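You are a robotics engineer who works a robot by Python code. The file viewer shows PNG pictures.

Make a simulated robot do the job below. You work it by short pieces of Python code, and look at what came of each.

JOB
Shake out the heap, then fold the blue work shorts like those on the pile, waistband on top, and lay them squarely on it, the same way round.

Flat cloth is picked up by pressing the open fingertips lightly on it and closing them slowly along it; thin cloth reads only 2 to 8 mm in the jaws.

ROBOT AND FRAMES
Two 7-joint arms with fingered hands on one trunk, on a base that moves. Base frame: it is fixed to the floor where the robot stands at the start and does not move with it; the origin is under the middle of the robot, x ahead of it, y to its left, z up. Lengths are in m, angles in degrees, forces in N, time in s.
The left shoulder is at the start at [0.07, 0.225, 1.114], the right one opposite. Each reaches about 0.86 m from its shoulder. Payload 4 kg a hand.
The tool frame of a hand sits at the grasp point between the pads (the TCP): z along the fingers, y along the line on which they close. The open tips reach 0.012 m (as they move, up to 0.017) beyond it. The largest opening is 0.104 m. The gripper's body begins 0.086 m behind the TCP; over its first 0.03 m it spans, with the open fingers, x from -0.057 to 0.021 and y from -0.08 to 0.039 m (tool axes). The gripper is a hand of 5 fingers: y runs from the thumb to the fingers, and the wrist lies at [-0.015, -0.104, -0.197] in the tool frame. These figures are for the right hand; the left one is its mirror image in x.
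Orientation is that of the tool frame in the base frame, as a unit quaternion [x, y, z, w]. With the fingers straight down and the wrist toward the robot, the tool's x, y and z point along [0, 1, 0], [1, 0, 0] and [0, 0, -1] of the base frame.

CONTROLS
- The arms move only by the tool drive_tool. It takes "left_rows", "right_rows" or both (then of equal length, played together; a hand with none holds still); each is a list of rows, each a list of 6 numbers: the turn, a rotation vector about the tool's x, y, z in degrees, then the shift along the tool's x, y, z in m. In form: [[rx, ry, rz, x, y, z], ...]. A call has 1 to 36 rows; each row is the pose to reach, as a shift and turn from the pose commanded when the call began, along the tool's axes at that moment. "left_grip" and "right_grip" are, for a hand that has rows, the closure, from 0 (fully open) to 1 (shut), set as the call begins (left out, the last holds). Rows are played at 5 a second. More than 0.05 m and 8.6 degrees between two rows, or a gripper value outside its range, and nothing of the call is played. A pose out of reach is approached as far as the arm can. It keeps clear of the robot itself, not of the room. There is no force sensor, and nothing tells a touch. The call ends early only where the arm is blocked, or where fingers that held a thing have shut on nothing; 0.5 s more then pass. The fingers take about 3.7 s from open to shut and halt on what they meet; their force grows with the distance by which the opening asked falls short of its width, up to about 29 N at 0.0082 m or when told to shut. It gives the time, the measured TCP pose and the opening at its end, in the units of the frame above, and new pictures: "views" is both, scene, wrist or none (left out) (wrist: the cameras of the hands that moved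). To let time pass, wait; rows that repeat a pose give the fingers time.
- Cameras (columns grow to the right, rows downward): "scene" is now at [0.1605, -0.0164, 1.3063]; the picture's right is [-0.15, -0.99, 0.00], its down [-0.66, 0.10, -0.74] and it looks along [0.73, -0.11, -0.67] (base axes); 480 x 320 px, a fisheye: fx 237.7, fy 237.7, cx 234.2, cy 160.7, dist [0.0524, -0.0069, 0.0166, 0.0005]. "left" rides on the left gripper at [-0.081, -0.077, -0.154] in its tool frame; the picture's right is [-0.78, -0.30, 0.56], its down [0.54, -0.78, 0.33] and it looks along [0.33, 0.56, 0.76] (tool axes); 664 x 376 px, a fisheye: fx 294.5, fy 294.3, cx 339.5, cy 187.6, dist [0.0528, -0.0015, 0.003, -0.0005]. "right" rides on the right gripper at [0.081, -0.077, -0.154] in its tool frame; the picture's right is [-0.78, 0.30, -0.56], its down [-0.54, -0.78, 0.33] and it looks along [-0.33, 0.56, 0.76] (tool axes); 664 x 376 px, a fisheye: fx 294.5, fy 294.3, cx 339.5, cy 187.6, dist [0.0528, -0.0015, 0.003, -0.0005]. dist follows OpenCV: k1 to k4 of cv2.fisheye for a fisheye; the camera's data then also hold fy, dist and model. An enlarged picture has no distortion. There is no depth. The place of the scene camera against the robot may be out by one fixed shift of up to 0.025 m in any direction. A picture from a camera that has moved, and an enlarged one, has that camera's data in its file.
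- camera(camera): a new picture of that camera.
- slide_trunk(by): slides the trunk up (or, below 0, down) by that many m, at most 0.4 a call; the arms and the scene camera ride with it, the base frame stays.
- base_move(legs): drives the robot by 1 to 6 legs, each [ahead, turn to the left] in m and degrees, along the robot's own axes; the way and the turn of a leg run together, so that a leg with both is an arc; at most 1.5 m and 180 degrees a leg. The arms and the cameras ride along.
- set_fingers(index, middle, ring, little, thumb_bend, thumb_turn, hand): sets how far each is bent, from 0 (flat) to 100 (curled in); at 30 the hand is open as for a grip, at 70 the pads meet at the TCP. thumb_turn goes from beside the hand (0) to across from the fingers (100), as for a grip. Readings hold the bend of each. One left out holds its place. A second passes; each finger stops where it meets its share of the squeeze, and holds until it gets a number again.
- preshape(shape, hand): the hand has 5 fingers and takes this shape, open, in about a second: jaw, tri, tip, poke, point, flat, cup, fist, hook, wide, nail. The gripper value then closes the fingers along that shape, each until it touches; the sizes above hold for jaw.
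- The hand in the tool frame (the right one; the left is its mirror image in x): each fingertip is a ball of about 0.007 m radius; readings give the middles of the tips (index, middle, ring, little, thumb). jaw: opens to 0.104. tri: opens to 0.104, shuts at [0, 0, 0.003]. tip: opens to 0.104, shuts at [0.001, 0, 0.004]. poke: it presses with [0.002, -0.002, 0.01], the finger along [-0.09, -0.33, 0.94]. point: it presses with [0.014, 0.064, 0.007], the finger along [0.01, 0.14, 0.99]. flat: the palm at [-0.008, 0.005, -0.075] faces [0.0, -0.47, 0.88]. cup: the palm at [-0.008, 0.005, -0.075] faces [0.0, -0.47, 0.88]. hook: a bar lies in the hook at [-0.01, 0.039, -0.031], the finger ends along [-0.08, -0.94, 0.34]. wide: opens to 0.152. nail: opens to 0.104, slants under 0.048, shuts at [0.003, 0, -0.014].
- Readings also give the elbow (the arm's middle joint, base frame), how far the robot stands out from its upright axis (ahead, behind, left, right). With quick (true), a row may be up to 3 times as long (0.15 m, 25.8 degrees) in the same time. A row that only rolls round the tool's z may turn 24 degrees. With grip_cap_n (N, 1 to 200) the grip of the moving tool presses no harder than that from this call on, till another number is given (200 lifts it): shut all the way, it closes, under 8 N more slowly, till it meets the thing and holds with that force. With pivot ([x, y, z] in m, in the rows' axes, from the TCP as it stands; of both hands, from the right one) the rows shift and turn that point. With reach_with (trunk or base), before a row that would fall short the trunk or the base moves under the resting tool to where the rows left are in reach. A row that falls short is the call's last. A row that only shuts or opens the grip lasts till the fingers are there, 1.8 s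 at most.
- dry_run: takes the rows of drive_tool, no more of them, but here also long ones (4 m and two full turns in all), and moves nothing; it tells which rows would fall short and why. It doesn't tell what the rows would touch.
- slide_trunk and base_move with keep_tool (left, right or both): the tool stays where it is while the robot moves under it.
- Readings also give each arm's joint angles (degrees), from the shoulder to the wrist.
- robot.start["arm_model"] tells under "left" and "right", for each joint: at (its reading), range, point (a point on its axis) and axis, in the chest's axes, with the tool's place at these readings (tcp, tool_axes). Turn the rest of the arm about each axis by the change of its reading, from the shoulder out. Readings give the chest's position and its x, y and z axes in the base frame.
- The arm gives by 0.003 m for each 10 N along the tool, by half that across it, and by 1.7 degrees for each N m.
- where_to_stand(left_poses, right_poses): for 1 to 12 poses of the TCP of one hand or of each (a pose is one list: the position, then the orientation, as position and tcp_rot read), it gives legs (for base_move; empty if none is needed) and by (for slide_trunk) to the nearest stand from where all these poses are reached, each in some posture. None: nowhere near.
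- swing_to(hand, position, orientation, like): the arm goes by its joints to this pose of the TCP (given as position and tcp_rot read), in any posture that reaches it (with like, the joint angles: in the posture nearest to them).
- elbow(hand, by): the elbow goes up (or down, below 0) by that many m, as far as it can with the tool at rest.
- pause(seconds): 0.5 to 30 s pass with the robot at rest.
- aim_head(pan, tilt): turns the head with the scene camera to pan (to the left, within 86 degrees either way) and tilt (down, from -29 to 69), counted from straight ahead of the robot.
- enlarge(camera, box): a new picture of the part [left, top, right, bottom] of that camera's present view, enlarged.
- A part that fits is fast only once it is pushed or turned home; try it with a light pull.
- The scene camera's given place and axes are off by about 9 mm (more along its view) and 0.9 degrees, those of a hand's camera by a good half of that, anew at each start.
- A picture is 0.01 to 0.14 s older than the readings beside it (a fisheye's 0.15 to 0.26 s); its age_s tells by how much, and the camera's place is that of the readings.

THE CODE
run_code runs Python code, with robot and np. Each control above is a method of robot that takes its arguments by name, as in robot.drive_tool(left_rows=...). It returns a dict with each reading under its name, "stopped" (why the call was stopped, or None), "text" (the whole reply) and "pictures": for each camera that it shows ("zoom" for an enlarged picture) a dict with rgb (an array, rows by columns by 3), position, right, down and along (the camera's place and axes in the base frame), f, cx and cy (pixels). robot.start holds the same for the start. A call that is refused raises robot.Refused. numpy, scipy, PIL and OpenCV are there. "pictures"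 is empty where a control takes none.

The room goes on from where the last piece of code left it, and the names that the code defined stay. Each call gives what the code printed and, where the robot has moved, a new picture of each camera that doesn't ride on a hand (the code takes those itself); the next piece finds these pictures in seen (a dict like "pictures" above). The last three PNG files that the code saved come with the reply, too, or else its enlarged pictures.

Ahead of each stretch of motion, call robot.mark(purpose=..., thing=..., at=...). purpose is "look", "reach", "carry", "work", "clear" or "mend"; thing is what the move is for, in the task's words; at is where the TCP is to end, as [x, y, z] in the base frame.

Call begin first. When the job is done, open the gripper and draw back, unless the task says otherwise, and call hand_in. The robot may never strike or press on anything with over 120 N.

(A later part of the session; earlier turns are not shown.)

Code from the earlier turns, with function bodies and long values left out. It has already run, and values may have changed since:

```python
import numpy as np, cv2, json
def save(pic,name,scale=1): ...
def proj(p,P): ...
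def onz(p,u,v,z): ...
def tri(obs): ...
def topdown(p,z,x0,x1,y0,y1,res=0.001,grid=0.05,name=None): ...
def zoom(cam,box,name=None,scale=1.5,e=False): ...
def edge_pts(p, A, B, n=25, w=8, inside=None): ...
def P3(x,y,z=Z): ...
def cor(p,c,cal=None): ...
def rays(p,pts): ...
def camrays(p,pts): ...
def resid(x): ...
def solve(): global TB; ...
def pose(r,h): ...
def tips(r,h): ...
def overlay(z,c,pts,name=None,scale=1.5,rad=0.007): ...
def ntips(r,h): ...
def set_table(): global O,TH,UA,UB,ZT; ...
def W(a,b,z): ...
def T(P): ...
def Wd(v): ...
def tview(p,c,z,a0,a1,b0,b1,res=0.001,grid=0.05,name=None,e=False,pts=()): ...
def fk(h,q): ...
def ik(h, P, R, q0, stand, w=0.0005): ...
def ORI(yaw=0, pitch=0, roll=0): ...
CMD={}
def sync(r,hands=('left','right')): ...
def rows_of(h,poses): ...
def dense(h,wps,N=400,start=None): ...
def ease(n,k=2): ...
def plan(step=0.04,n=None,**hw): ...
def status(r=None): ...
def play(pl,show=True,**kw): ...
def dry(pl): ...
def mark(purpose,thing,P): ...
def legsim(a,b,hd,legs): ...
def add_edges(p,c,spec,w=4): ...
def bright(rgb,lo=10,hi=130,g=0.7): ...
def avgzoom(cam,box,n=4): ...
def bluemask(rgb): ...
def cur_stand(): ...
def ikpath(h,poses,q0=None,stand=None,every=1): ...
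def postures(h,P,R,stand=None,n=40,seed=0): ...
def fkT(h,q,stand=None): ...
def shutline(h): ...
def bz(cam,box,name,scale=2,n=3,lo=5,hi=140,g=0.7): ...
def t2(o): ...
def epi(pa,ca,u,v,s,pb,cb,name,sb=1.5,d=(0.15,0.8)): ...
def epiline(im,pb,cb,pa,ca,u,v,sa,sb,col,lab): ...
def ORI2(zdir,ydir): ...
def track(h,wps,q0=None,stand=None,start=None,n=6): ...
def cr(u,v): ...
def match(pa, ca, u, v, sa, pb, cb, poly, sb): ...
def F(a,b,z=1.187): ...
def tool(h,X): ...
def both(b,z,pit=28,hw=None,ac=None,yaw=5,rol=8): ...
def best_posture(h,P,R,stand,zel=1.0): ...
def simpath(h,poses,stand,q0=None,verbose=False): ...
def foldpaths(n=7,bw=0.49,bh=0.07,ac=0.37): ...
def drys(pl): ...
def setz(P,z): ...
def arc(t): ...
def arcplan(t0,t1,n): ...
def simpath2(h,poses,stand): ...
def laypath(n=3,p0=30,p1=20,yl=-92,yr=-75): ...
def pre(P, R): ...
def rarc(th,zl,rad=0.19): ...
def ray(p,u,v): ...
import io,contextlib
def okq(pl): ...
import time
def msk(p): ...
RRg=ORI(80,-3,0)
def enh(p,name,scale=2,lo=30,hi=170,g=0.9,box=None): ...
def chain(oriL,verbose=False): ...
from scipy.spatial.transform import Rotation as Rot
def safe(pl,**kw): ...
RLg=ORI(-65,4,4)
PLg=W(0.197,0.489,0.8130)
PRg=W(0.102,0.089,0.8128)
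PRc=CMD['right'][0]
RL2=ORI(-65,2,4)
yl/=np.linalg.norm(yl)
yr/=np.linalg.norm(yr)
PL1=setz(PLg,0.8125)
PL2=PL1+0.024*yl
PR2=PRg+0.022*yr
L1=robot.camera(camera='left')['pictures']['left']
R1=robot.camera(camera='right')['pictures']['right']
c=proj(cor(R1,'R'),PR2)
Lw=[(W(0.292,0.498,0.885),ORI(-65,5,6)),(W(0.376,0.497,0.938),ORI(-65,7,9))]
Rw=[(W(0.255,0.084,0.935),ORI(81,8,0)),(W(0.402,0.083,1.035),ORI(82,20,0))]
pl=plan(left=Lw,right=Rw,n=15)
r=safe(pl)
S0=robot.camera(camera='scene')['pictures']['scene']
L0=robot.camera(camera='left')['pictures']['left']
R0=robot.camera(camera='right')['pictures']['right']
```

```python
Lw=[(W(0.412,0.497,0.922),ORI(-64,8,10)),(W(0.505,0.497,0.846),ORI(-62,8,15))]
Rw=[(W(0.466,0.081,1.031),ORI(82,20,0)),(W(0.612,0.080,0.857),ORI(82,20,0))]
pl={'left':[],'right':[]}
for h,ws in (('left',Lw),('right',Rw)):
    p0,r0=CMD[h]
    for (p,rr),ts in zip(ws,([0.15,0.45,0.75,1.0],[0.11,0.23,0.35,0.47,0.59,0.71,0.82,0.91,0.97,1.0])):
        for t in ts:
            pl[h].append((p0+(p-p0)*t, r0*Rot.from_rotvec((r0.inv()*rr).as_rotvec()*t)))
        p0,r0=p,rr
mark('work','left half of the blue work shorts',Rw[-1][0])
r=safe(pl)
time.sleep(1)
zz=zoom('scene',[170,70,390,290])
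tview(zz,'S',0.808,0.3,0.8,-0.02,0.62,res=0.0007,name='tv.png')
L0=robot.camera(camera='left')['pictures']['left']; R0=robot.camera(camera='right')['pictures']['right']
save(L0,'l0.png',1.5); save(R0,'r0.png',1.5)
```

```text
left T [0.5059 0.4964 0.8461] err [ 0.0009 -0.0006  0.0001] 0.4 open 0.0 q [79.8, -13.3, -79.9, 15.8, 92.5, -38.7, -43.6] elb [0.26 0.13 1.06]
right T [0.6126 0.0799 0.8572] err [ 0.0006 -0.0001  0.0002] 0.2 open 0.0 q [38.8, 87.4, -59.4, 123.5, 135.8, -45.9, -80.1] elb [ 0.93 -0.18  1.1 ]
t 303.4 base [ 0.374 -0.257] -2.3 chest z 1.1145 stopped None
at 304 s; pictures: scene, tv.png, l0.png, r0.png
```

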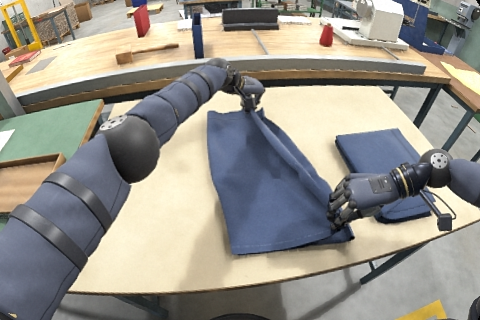

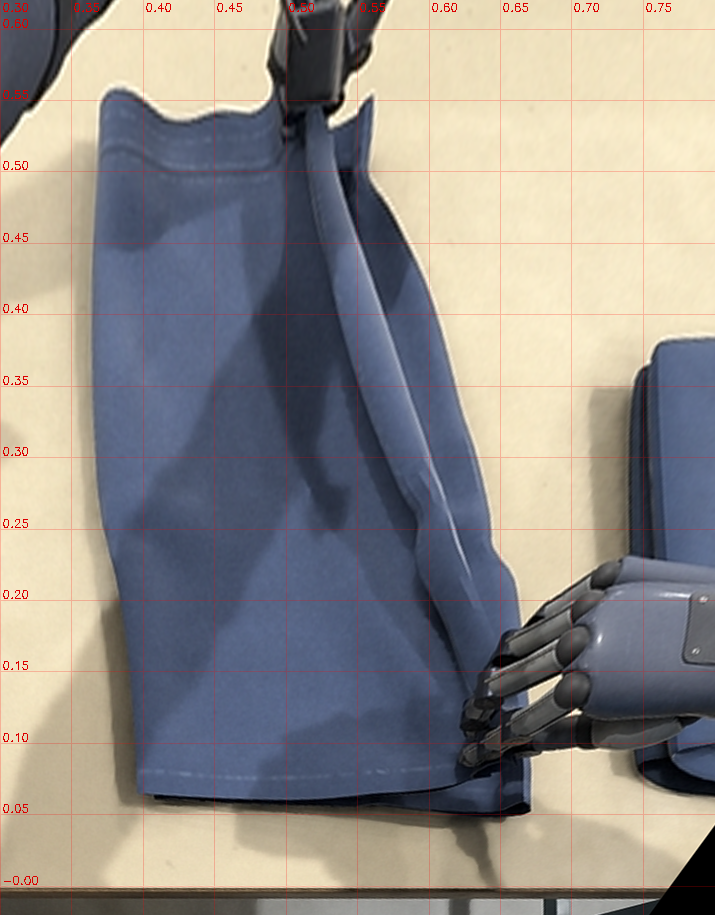

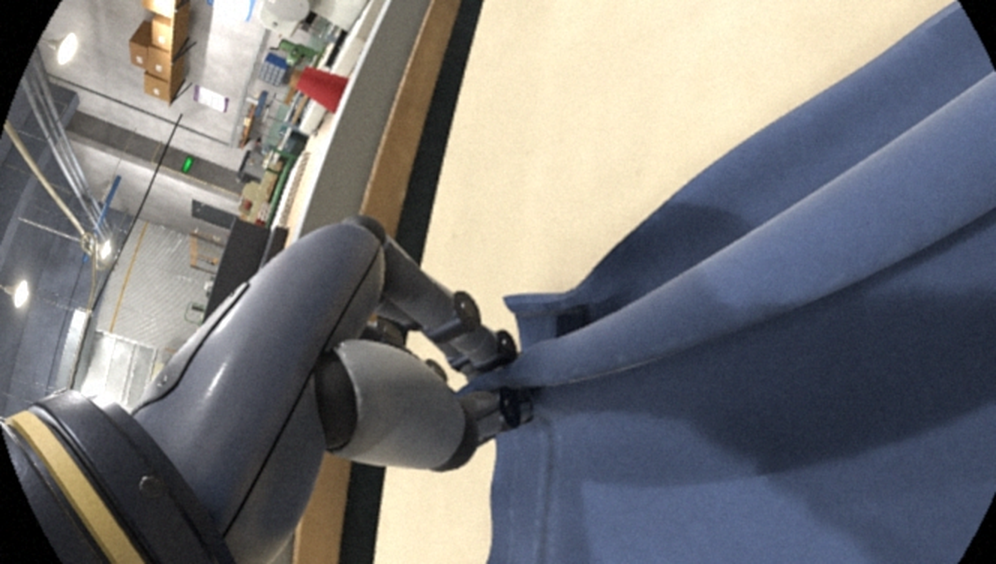

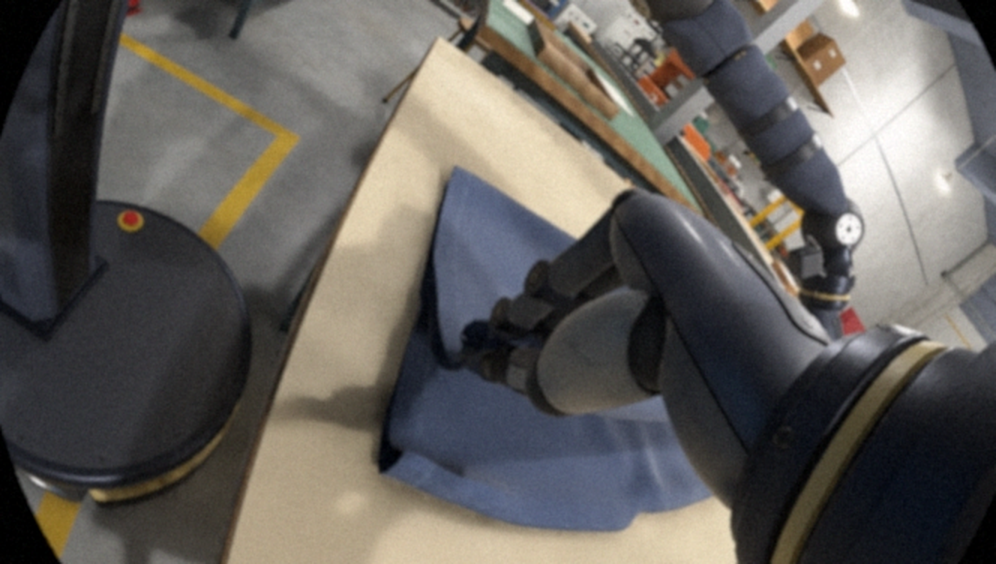

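```python
Lp=(W(0.517,0.497,0.829),ORI(-61,8,15)); Rp=(W(0.633,0.078,0.832),ORI(82,20,0))
pl=plan(left=[Lp],right=[Rp],n=4)
r=safe(pl)
mark('clear','left half of the blue work shorts',Rp[0])
pl=plan(left=[Lp],right=[Rp],n=6)
r=safe(pl,left_grip=0.5,right_grip=0.5)
for h in ('left','right'): print(np.array([T(x) for x in tips(r,h)]).round(4))
time.sleep(1)
s18=bz('scene',[190,70,390,280],'s18.png',2,hi=170)
L0=robot.camera(camera='left')['pictures']['left']; R0=robot.camera(camera='right')['pictures']['right']
save(L0,'l0.png',1.5); save(R0,'r0.png',1.5)
```

```text
Traceback (most recent call last):
  File "code131", line 4, in <module>
    r=safe(pl)
  File "code127", line 4, in safe
    if o!='OK': raise RuntimeError('dry: '+o)
                ^^^^^^^^^^^^^^^^^^^^^^^^^^^^^
RuntimeError: dry: row 3: the arm is stretched; short by 0.006 m and 0.0 degrees; the last pose is in reach w
at 304 s; pictures: scene
```

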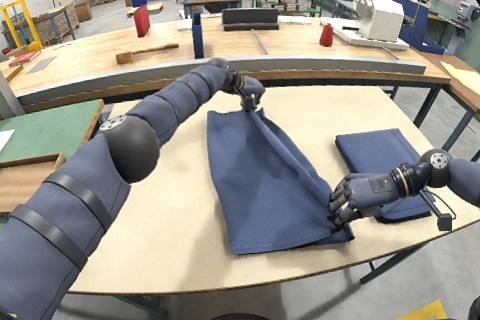

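```python
Lp=(W(0.518,0.497,0.832),ORI(-60,16,17)); Rp=(W(0.633,0.078,0.834),ORI(82,18,0))
pl=plan(left=[Lp],right=[Rp],n=4)
mark('work','left half of the blue work shorts',Rp[0])
r=safe(pl)
mark('clear','left half of the blue work shorts',Rp[0])
pl=plan(left=[Lp],right=[Rp],n=6)
r=safe(pl,left_grip=0.5,right_grip=0.5)
for h in ('left','right'): print(np.array([T(x) for x in tips(r,h)]).round(4))
time.sleep(1)
s18=bz('scene',[190,70,390,280],'s18.png',2,hi=170)
L0=robot.camera(camera='left')['pictures']['left']; R0=robot.camera(camera='right')['pictures']['right']
save(L0,'l0.png',1.5); save(R0,'r0.png',1.5)
```

```text
left T [0.5191 0.4965 0.8319] err [ 0.0011 -0.0005 -0.0001] 0.1 open 0.0 q [76.4, -6.2, -86.0, 31.8, 82.9, -26.0, -25.8] elb [0.22 0.14 1.04]
right T [0.6337 0.0782 0.8338] err [ 0.0007  0.0002 -0.0002] 0.2 open 0.0 q [36.9, 88.0, -60.6, 120.7, 135.3, -46.5, -83.7] elb [ 0.93 -0.19  1.1 ]
t 304.7 base [ 0.374 -0.257] -2.3 chest z 1.1145 stopped None
left T [0.5185 0.497  0.832 ] err [ 0.0005 -0.      0.    ] 0.1 open 0.0511 q [76.4, -6.2, -85.8, 31.6, 83.1, -26.1, -26.2] elb [0.22 0.14 1.04]
right T [0.6341 0.0775 0.8338] err [ 0.0011 -0.0005 -0.0002] 0.2 open 0.0522 q [36.8, 88.1, -60.7, 120.8, 135.5, -46.5, -83.8] elb [ 0.93 -0.19  1.1 ]
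t 306.9 base [ 0.374 -0.257] -2.3 chest z 1.1145 stopped None
[[0.5491 0.5092 0.8365]
 [0.5407 0.5233 0.841 ]
 [0.5304 0.5353 0.8498]
 [0.5242 0.5434 0.8655]
 [0.4907 0.4816 0.8204]]
[[0.6007 0.0764 0.8402]
 [0.6031 0.0925 0.8399]
 [0.606  0.1094 0.8441]
 [0.6107 0.1236 0.8564]
 [0.6651 0.0733 0.8199]]
at 307 s; pictures: scene, s18.png, l0.png, r0.png
```

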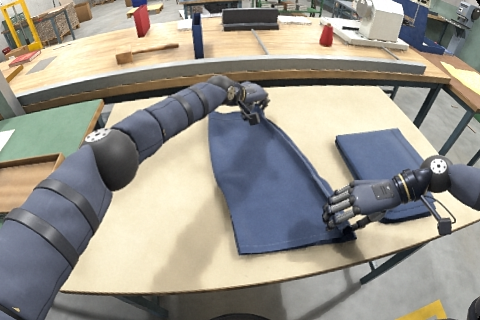

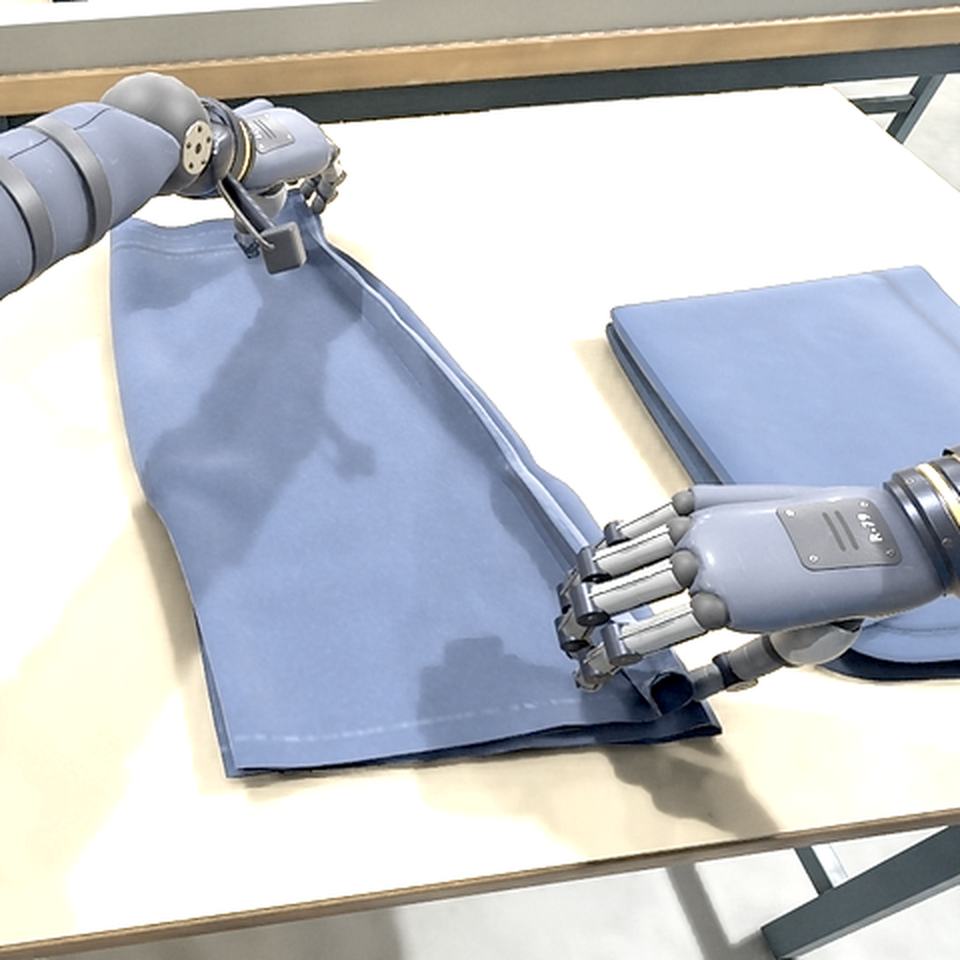

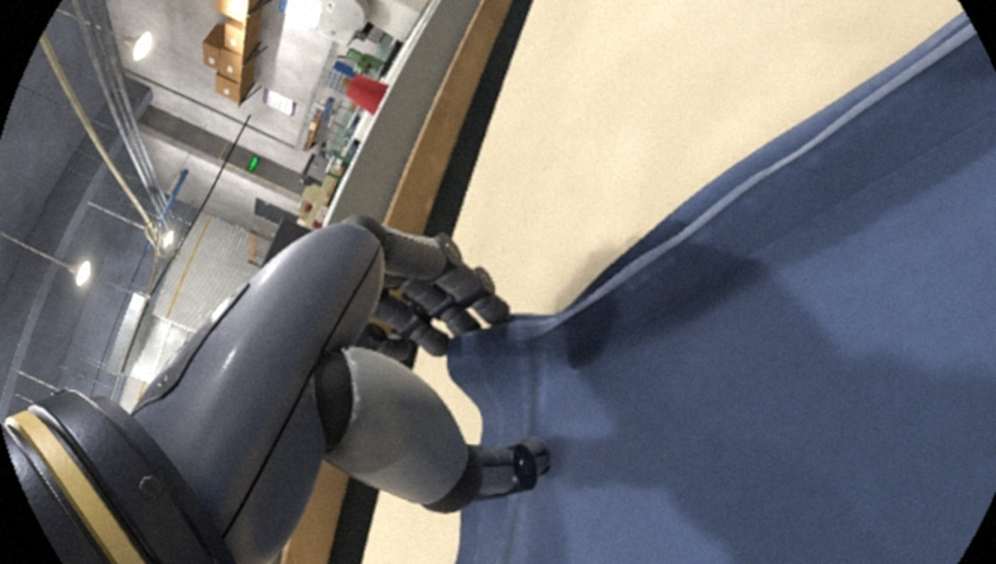

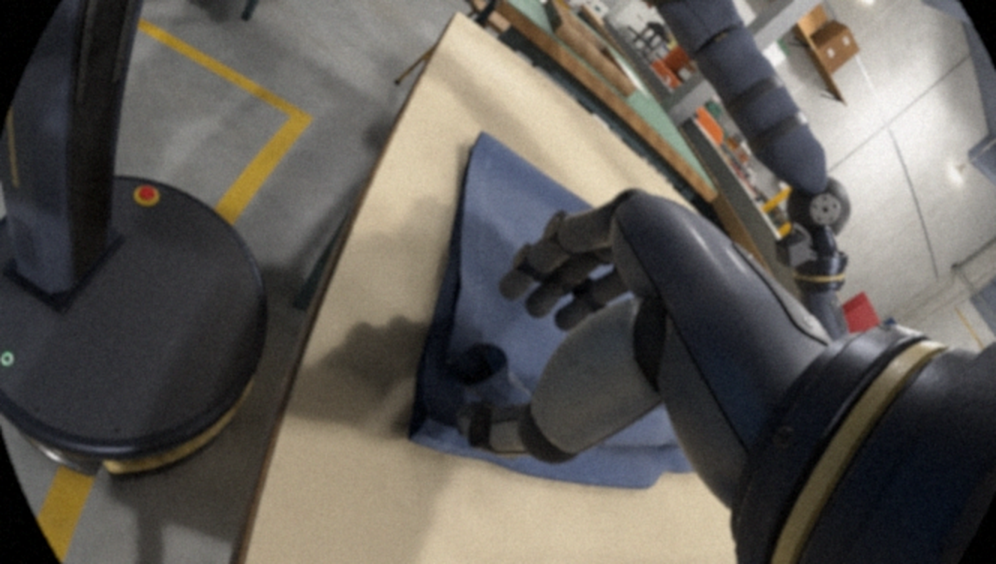

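```python
def bytip(P,R,off): return (P-R.apply(off),R)
thL=[0.0,-0.0335,0.0034]; fiR=[-0.002,0.033,0.0044]
Lw=[bytip(W(0.525,0.487,0.821),ORI(-58,22,18),thL),bytip(W(0.558,0.490,0.822),ORI(-56,28,18),thL),bytip(W(0.56,0.47,0.87),ORI(-50,26,14),thL)]
Rw=[bytip(W(0.622,0.085,0.8215),ORI(80,2,0),fiR),bytip(W(0.666,0.085,0.8215),ORI(78,-6,0),fiR),bytip(W(0.675,0.11,0.885),ORI(66,-4,2),fiR)]
pl={'left':[],'right':[]}
for h,ws in (('left',Lw),('right',Rw)):
    p0,r0=CMD[h]
    for (p,rr),ts in zip(ws,([0.2,0.5,0.75,1.0],[0.25,0.5,0.75,1.0],[0.3,0.7,1.0])):
        for t in ts:
            pl[h].append((p0+(p-p0)*t, r0*Rot.from_rotvec((r0.inv()*rr).as_rotvec()*t)))
        p0,r0=p,rr
print([T(w[0]).round(3) for w in Lw+Rw])
mark('work','side seam of the blue work shorts',Rw[1][0])
r=safe(pl)
time.sleep(1)
s18=bz('scene',[190,70,390,280],'s18.png',2,hi=170)
L0=robot.camera(camera='left')['pictures']['left']; R0=robot.camera(camera='right')['pictures']['right']
save(L0,'l0.png',1.5); save(R0,'r0.png',1.5)
```

```text
[array([0.551, 0.502, 0.837]), array([0.582, 0.505, 0.841]), array([0.582, 0.488, 0.888]), array([0.654, 0.077, 0.825]), array([0.697, 0.076, 0.829]), array([0.704, 0.095, 0.892])]
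left T [0.5828 0.488  0.8881] err [0.0003 0.0002 0.0004] 0.4 open 0.0522 q [80.0, -9.4, -91.0, 38.6, 48.9, -22.1, 24.4] elb [0.24 0.14 1.06]
right T [0.705  0.0945 0.8922] err [ 0.0009 -0.0005  0.0004] 0.2 open 0.0522 q [46.4, 92.1, -51.0, 124.0, 111.7, -60.8, -42.1] elb [ 0.93 -0.2   1.12]
t 309.6 base [ 0.374 -0.257] -2.3 chest z 1.114 stopped None
at 310 s; pictures: scene, s18.png, l0.png, r0.png
```

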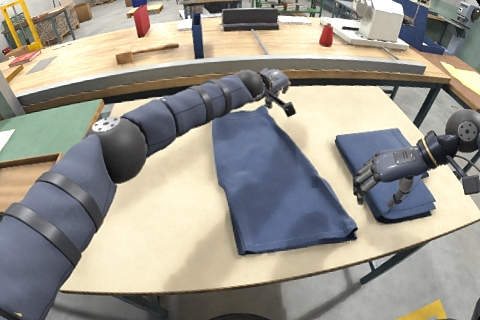

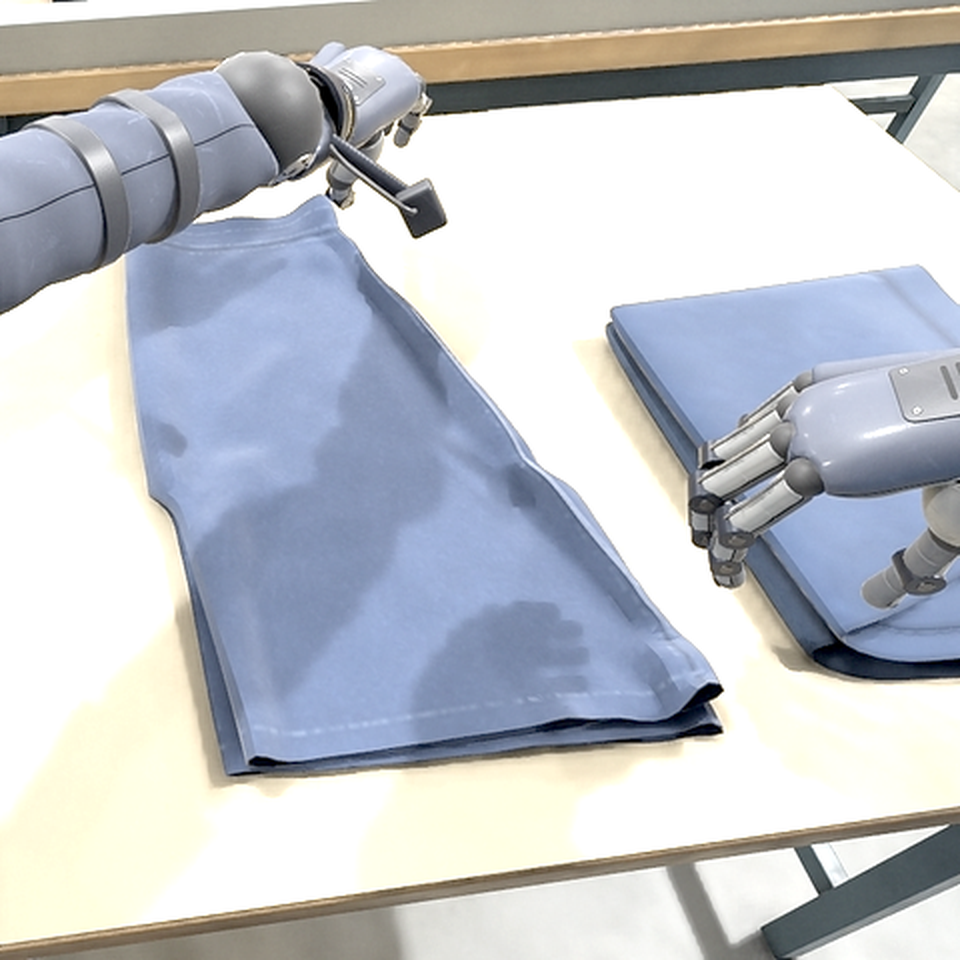

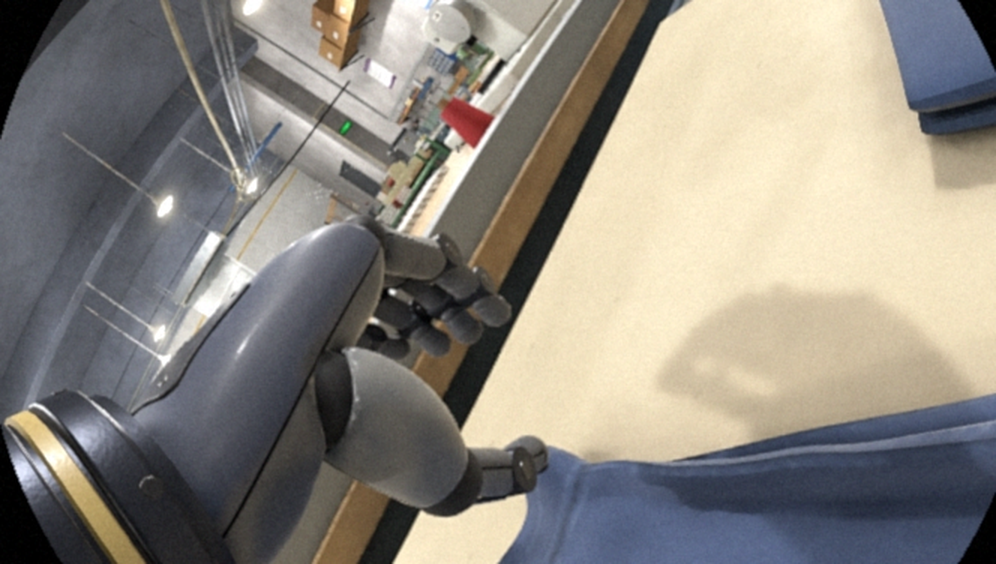

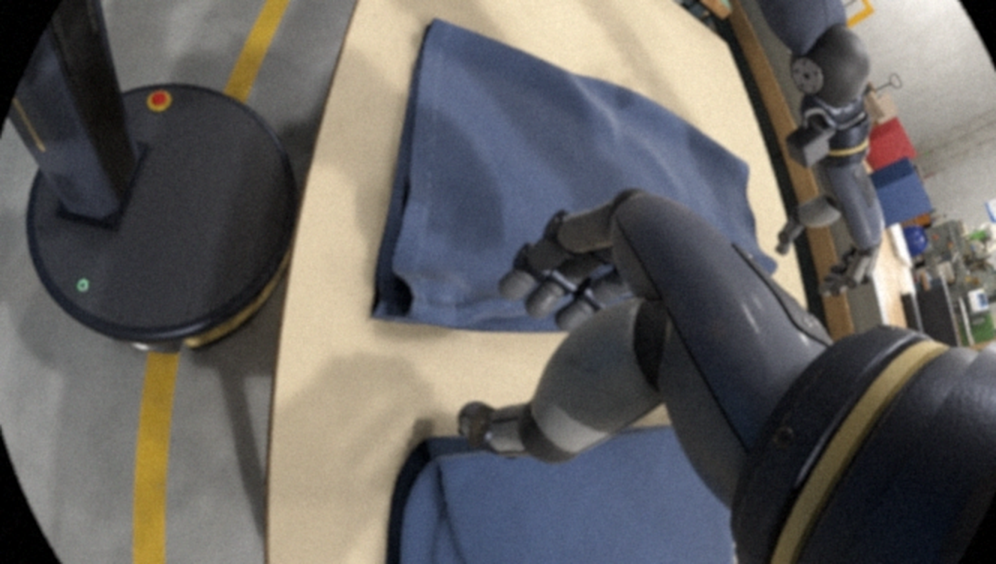

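```python
zz0=zoom('scene',[190,80,390,280])
tview(zz0,'S',0.808,0.3,0.8,-0.02,0.62,res=0.0007,name='tv.png')
tview(R0,'R',0.808,0.3,0.8,-0.02,0.4,res=0.0007,name='tvr.png')
s19=bz('scene',[270,150,350,230],'s19.png',2,hi=170)
```

```text
at 310 s; pictures: tv.png, tvr.png, s19.png
```

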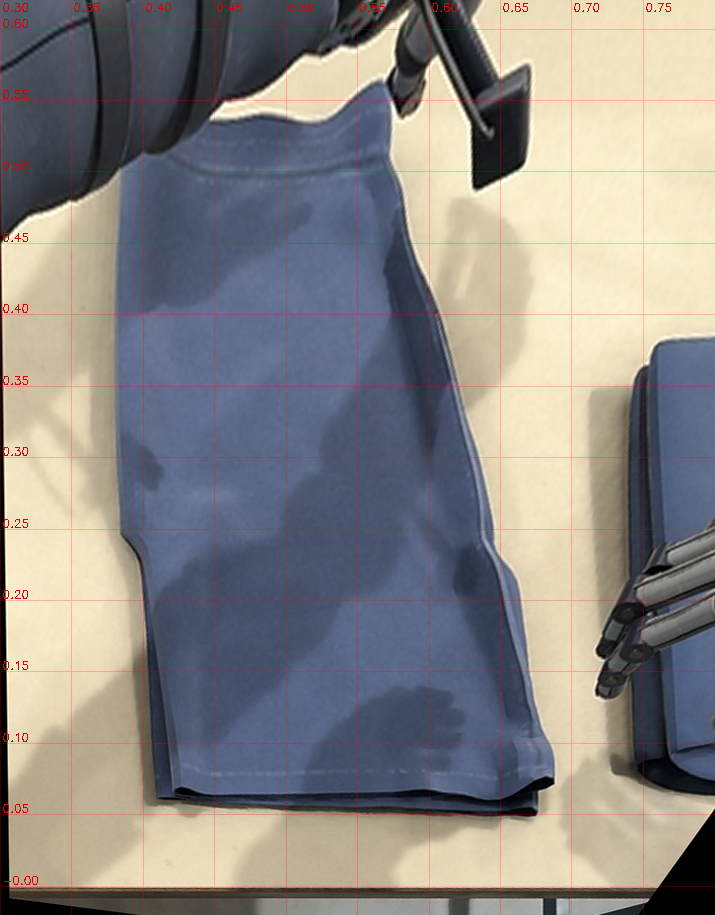

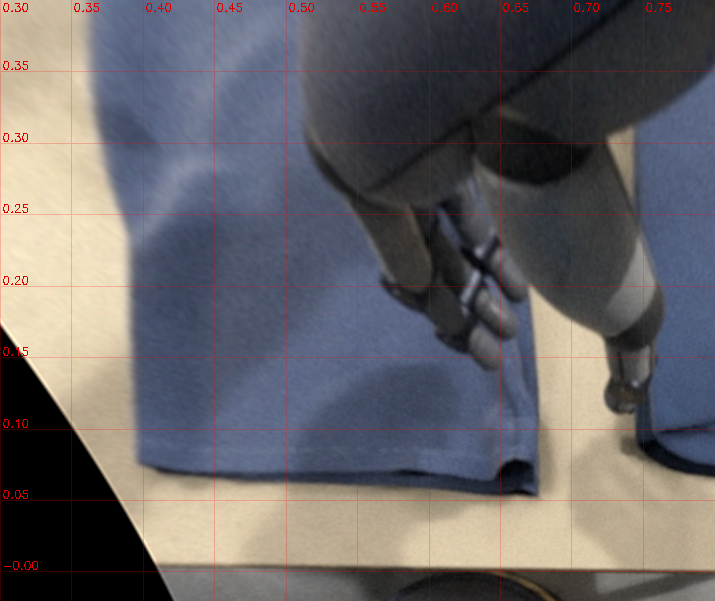

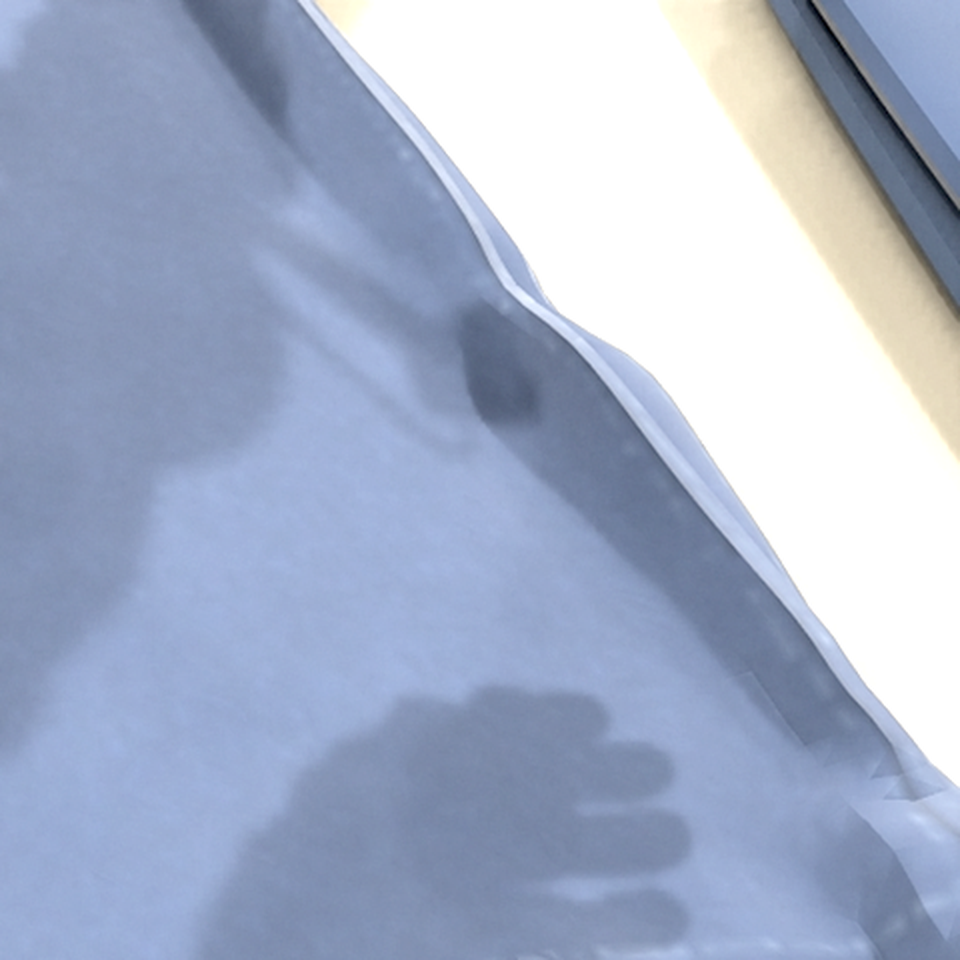

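```python
RLx=ORI(-1,0,-7); RRx=ORI(11,0,7)
PLx=W(0.425,0.259,0.8140); PRx=W(0.612,0.259,0.8140)
Lw=[(W(0.47,0.34,0.895),ORI(-16,9,-1)),(setz(PLx,0.858),RLx),(setz(PLx,0.83),RLx)]
Rw=[(W(0.66,0.20,0.895),ORI(30,-1,5)),(setz(PRx,0.858),RRx),(setz(PRx,0.83),RRx)]
pl=plan(left=Lw,right=Rw,n=13)
pl['left']+= [(setz(PLx,z),RLx) for z in (0.822,0.817,0.814)]
pl['right']+= [(setz(PRx,z),RRx) for z in (0.822,0.817,0.814)]
mark('reach','middle of the blue work shorts',PRx)
r=safe(pl,left_grip=0.04,right_grip=0.04)
for h in ('left','right'): print(np.array([T(x) for x in tips(r,h)]).round(4))
L1=robot.camera(camera='left')['pictures']['left']; R1=robot.camera(camera='right')['pictures']['right']
save(L1,'l0.png',1.5); save(R1,'r0.png',1.5)
s20=bz('scene',[190,70,390,280],'s20.png',2,hi=170)
```

```text
left T [0.4249 0.2592 0.8157] err [-0.0001  0.0002  0.0017] 0.6 open 0.0958 q [67.9, 19.2, -84.8, 105.9, 32.2, -85.3, 89.5] elb [0.08 0.12 1.  ]
right T [0.6128 0.2584 0.8159] err [ 0.0008 -0.0006  0.0019] 0.5 open 0.0955 q [48.3, 58.9, -58.6, 114.4, 50.5, -59.8, 42.4] elb [ 0.88 -0.06  1.  ]
t 313.3 base [ 0.374 -0.257] -2.3 chest z 1.115 stopped None
[[0.4325 0.3158 0.8135]
 [0.4151 0.3155 0.8106]
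 [0.3981 0.3175 0.8109]
 [0.3804 0.316  0.8291]
 [0.4238 0.2019 0.8142]]
[[0.5959 0.3107 0.8131]
 [0.6126 0.3167 0.8125]
 [0.6294 0.3196 0.8134]
 [0.6447 0.3192 0.8287]
 [0.6234 0.2021 0.8138]]
at 313 s; pictures: scene, l0.png, r0.png, s20.png
```

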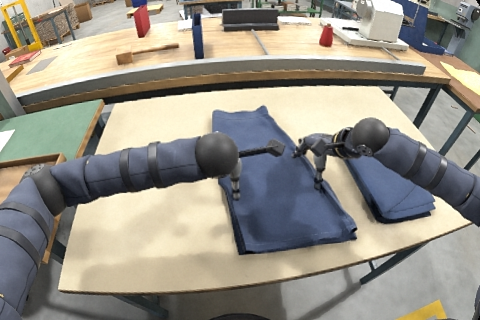

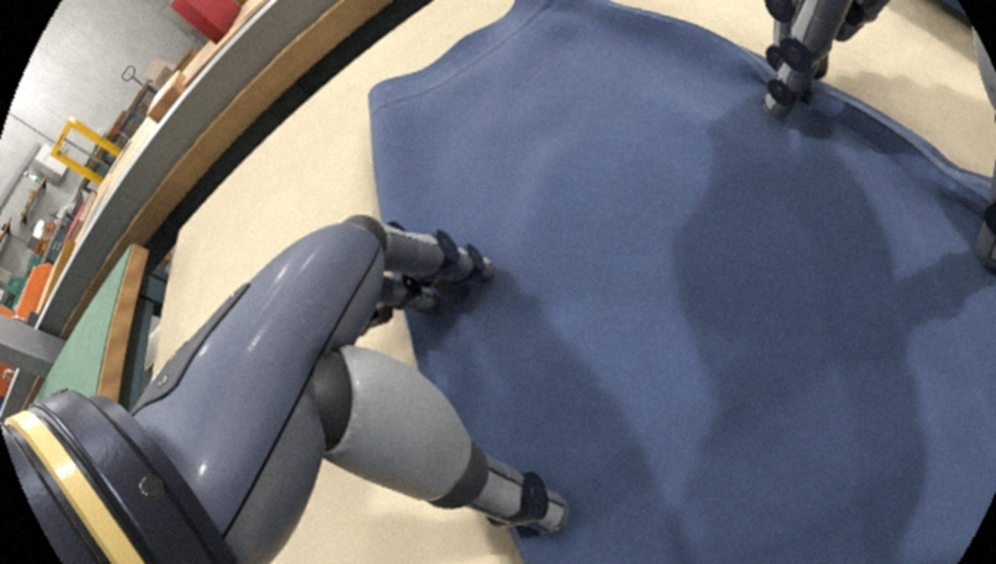

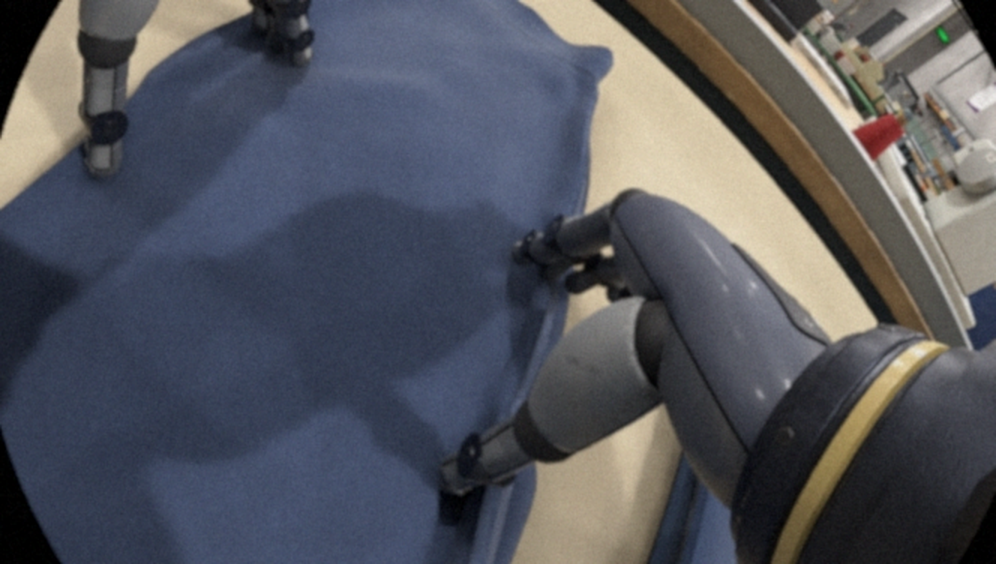

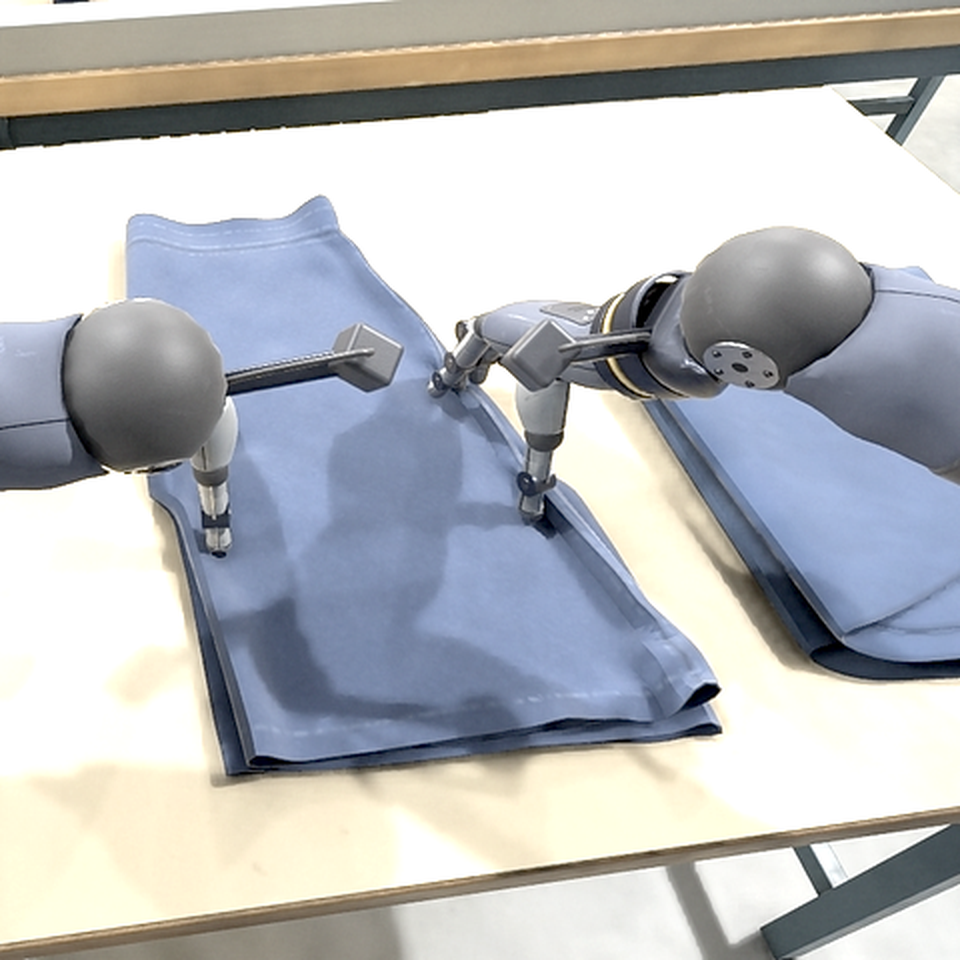

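```python
yl=RLx.apply([0,-1,0]); yl[2]=0; yl/=np.linalg.norm(yl)
yr=RRx.apply([0,-1,0]); yr[2]=0; yr/=np.linalg.norm(yr)
PL1=setz(PLx+0.0235*yl,0.8145); PR1=setz(PRx+0.0235*yr,0.8140)
pl={'left':[(PLx+(PL1-PLx)*min(1,(i+1)/7.5),RLx) for i in range(8)],'right':[(PRx+(PR1-PRx)*min(1,(i+1)/7.5),RRx) for i in range(8)]}
mark('work','middle of the blue work shorts',PRx+0.0495*yr)
r=safe(pl,left_grip=0.5,right_grip=0.5)
for h in ('left','right'): print(np.array([T(x) for x in tips(r,h)]).round(4))
L1=robot.camera(camera='left')['pictures']['left']; R1=robot.camera(camera='right')['pictures']['right']
save(R1,'r0.png',1.5)
s21=bz('scene',[190,70,390,280],'s21.png',2,hi=170)
tview(s21,'S',0.808,0.3,0.8,-0.02,0.62,res=0.0007,name='tv.png')
```

```text
left T [0.4245 0.2369 0.8158] err [-0.0001  0.0014  0.0013] 0.7 open 0.0259 q [66.9, 19.4, -85.1, 110.1, 30.9, -88.4, 91.9] elb [0.07 0.12 0.99]
right T [0.6172 0.2366 0.8163] err [0.0007 0.0007 0.0023] 0.5 open 0.0274 q [46.2, 62.4, -58.0, 118.8, 50.0, -59.1, 44.3] elb [ 0.89 -0.08  1.01]
t 315.4 base [ 0.374 -0.257] -2.3 chest z 1.1149 stopped None
[[0.4313 0.2529 0.8135]
 [0.4148 0.2578 0.8114]
 [0.3976 0.2537 0.8102]
 [0.3805 0.2544 0.8231]
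 [0.4251 0.221  0.8138]]
[[0.6075 0.2519 0.8138]
 [0.6224 0.2639 0.8108]
 [0.6413 0.2592 0.8122]
 [0.6567 0.2642 0.8235]
 [0.6198 0.2209 0.8139]]
at 315 s; pictures: scene, r0.png, s21.png, tv.png
```

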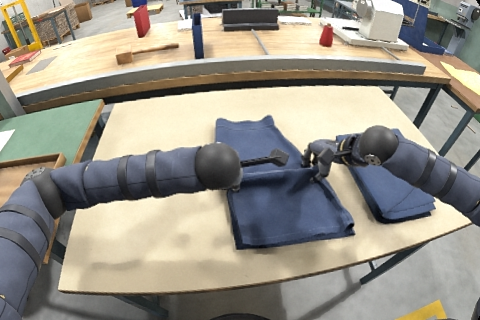

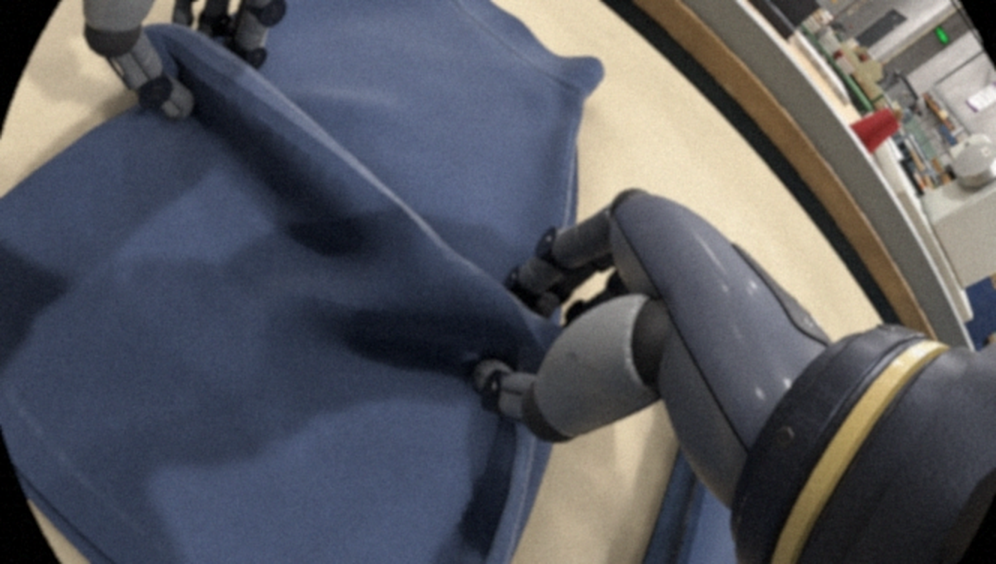

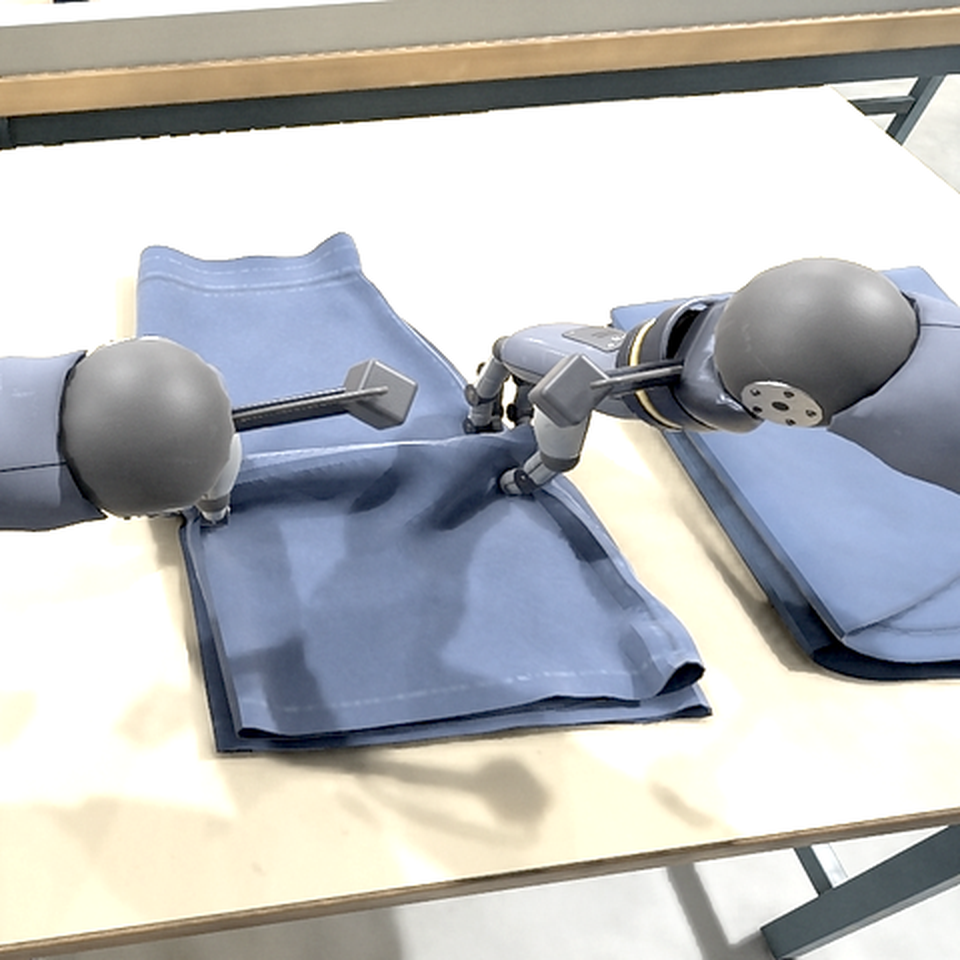

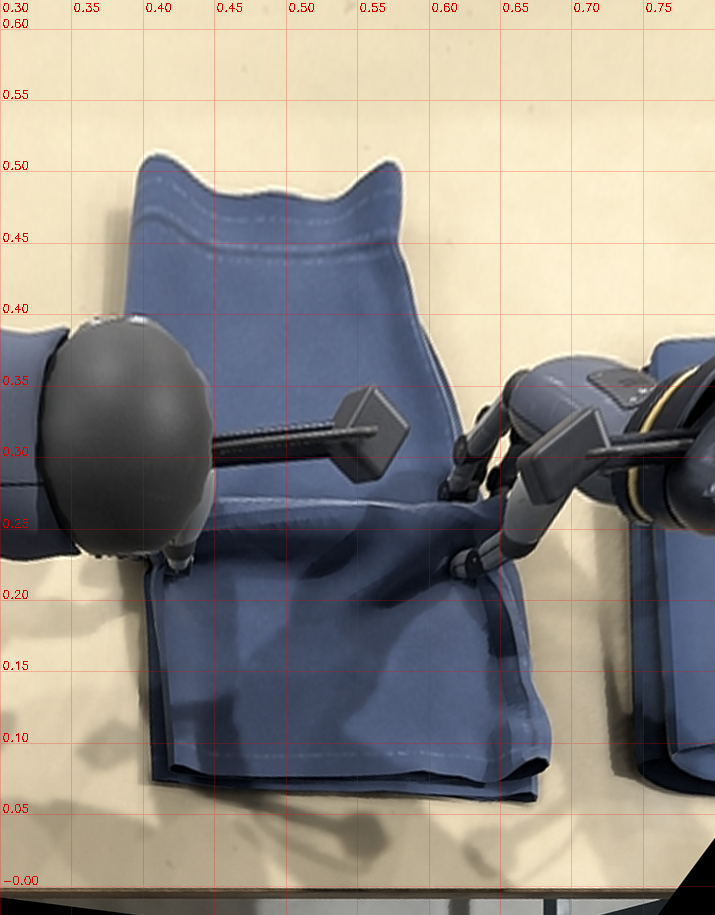

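```python
PL2=setz(PL1+0.006*yl,0.8145); PR2=setz(PR1+0.006*yr,0.8145)
pl={'left':[(PL1+(PL2-PL1)*min(1,(i+1)/4),RLx) for i in range(7)],'right':[(PR1+(PR2-PR1)*min(1,(i+1)/4),RRx) for i in range(7)]}
r=safe(pl,left_grip=1.0,right_grip=1.0)
for h in ('left','right'): print(np.array([T(x) for x in tips(r,h)]).round(4))
L1=robot.camera(camera='left')['pictures']['left']; R1=robot.camera(camera='right')['pictures']['right']
save(R1,'r0.png',1.5); save(L1,'l0.png',1.5)
s22=zoom('scene',[190,70,390,280])
tview(s22,'S',0.808,0.3,0.8,-0.02,0.62,res=0.0007,name='tv.png')
```

```text
left T [0.4251 0.2307 0.8167] err [0.0006 0.0012 0.0022] 0.5 open 0.0056 q [66.7, 19.5, -85.1, 111.2, 30.7, -89.2, 92.5] elb [0.07 0.12 0.99]
right T [0.6174 0.2303 0.8171] err [-0.0003  0.0003  0.0026] 0.4 open 0.0137 q [45.7, 63.4, -57.9, 120.0, 50.0, -58.7, 44.8] elb [ 0.89 -0.09  1.01]
t 317.4 base [ 0.374 -0.257] -2.3 chest z 1.1148 stopped None
[[0.4392 0.2402 0.8145]
 [0.4149 0.2419 0.8123]
 [0.3974 0.2379 0.8123]
 [0.3822 0.2383 0.8237]
 [0.4294 0.2229 0.816 ]]
[[0.6052 0.2419 0.8146]
 [0.6244 0.2485 0.8131]
 [0.6429 0.2472 0.8123]
 [0.6578 0.2511 0.8232]
 [0.6149 0.2268 0.8189]]
at 318 s; pictures: scene, r0.png, l0.png, tv.png
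```

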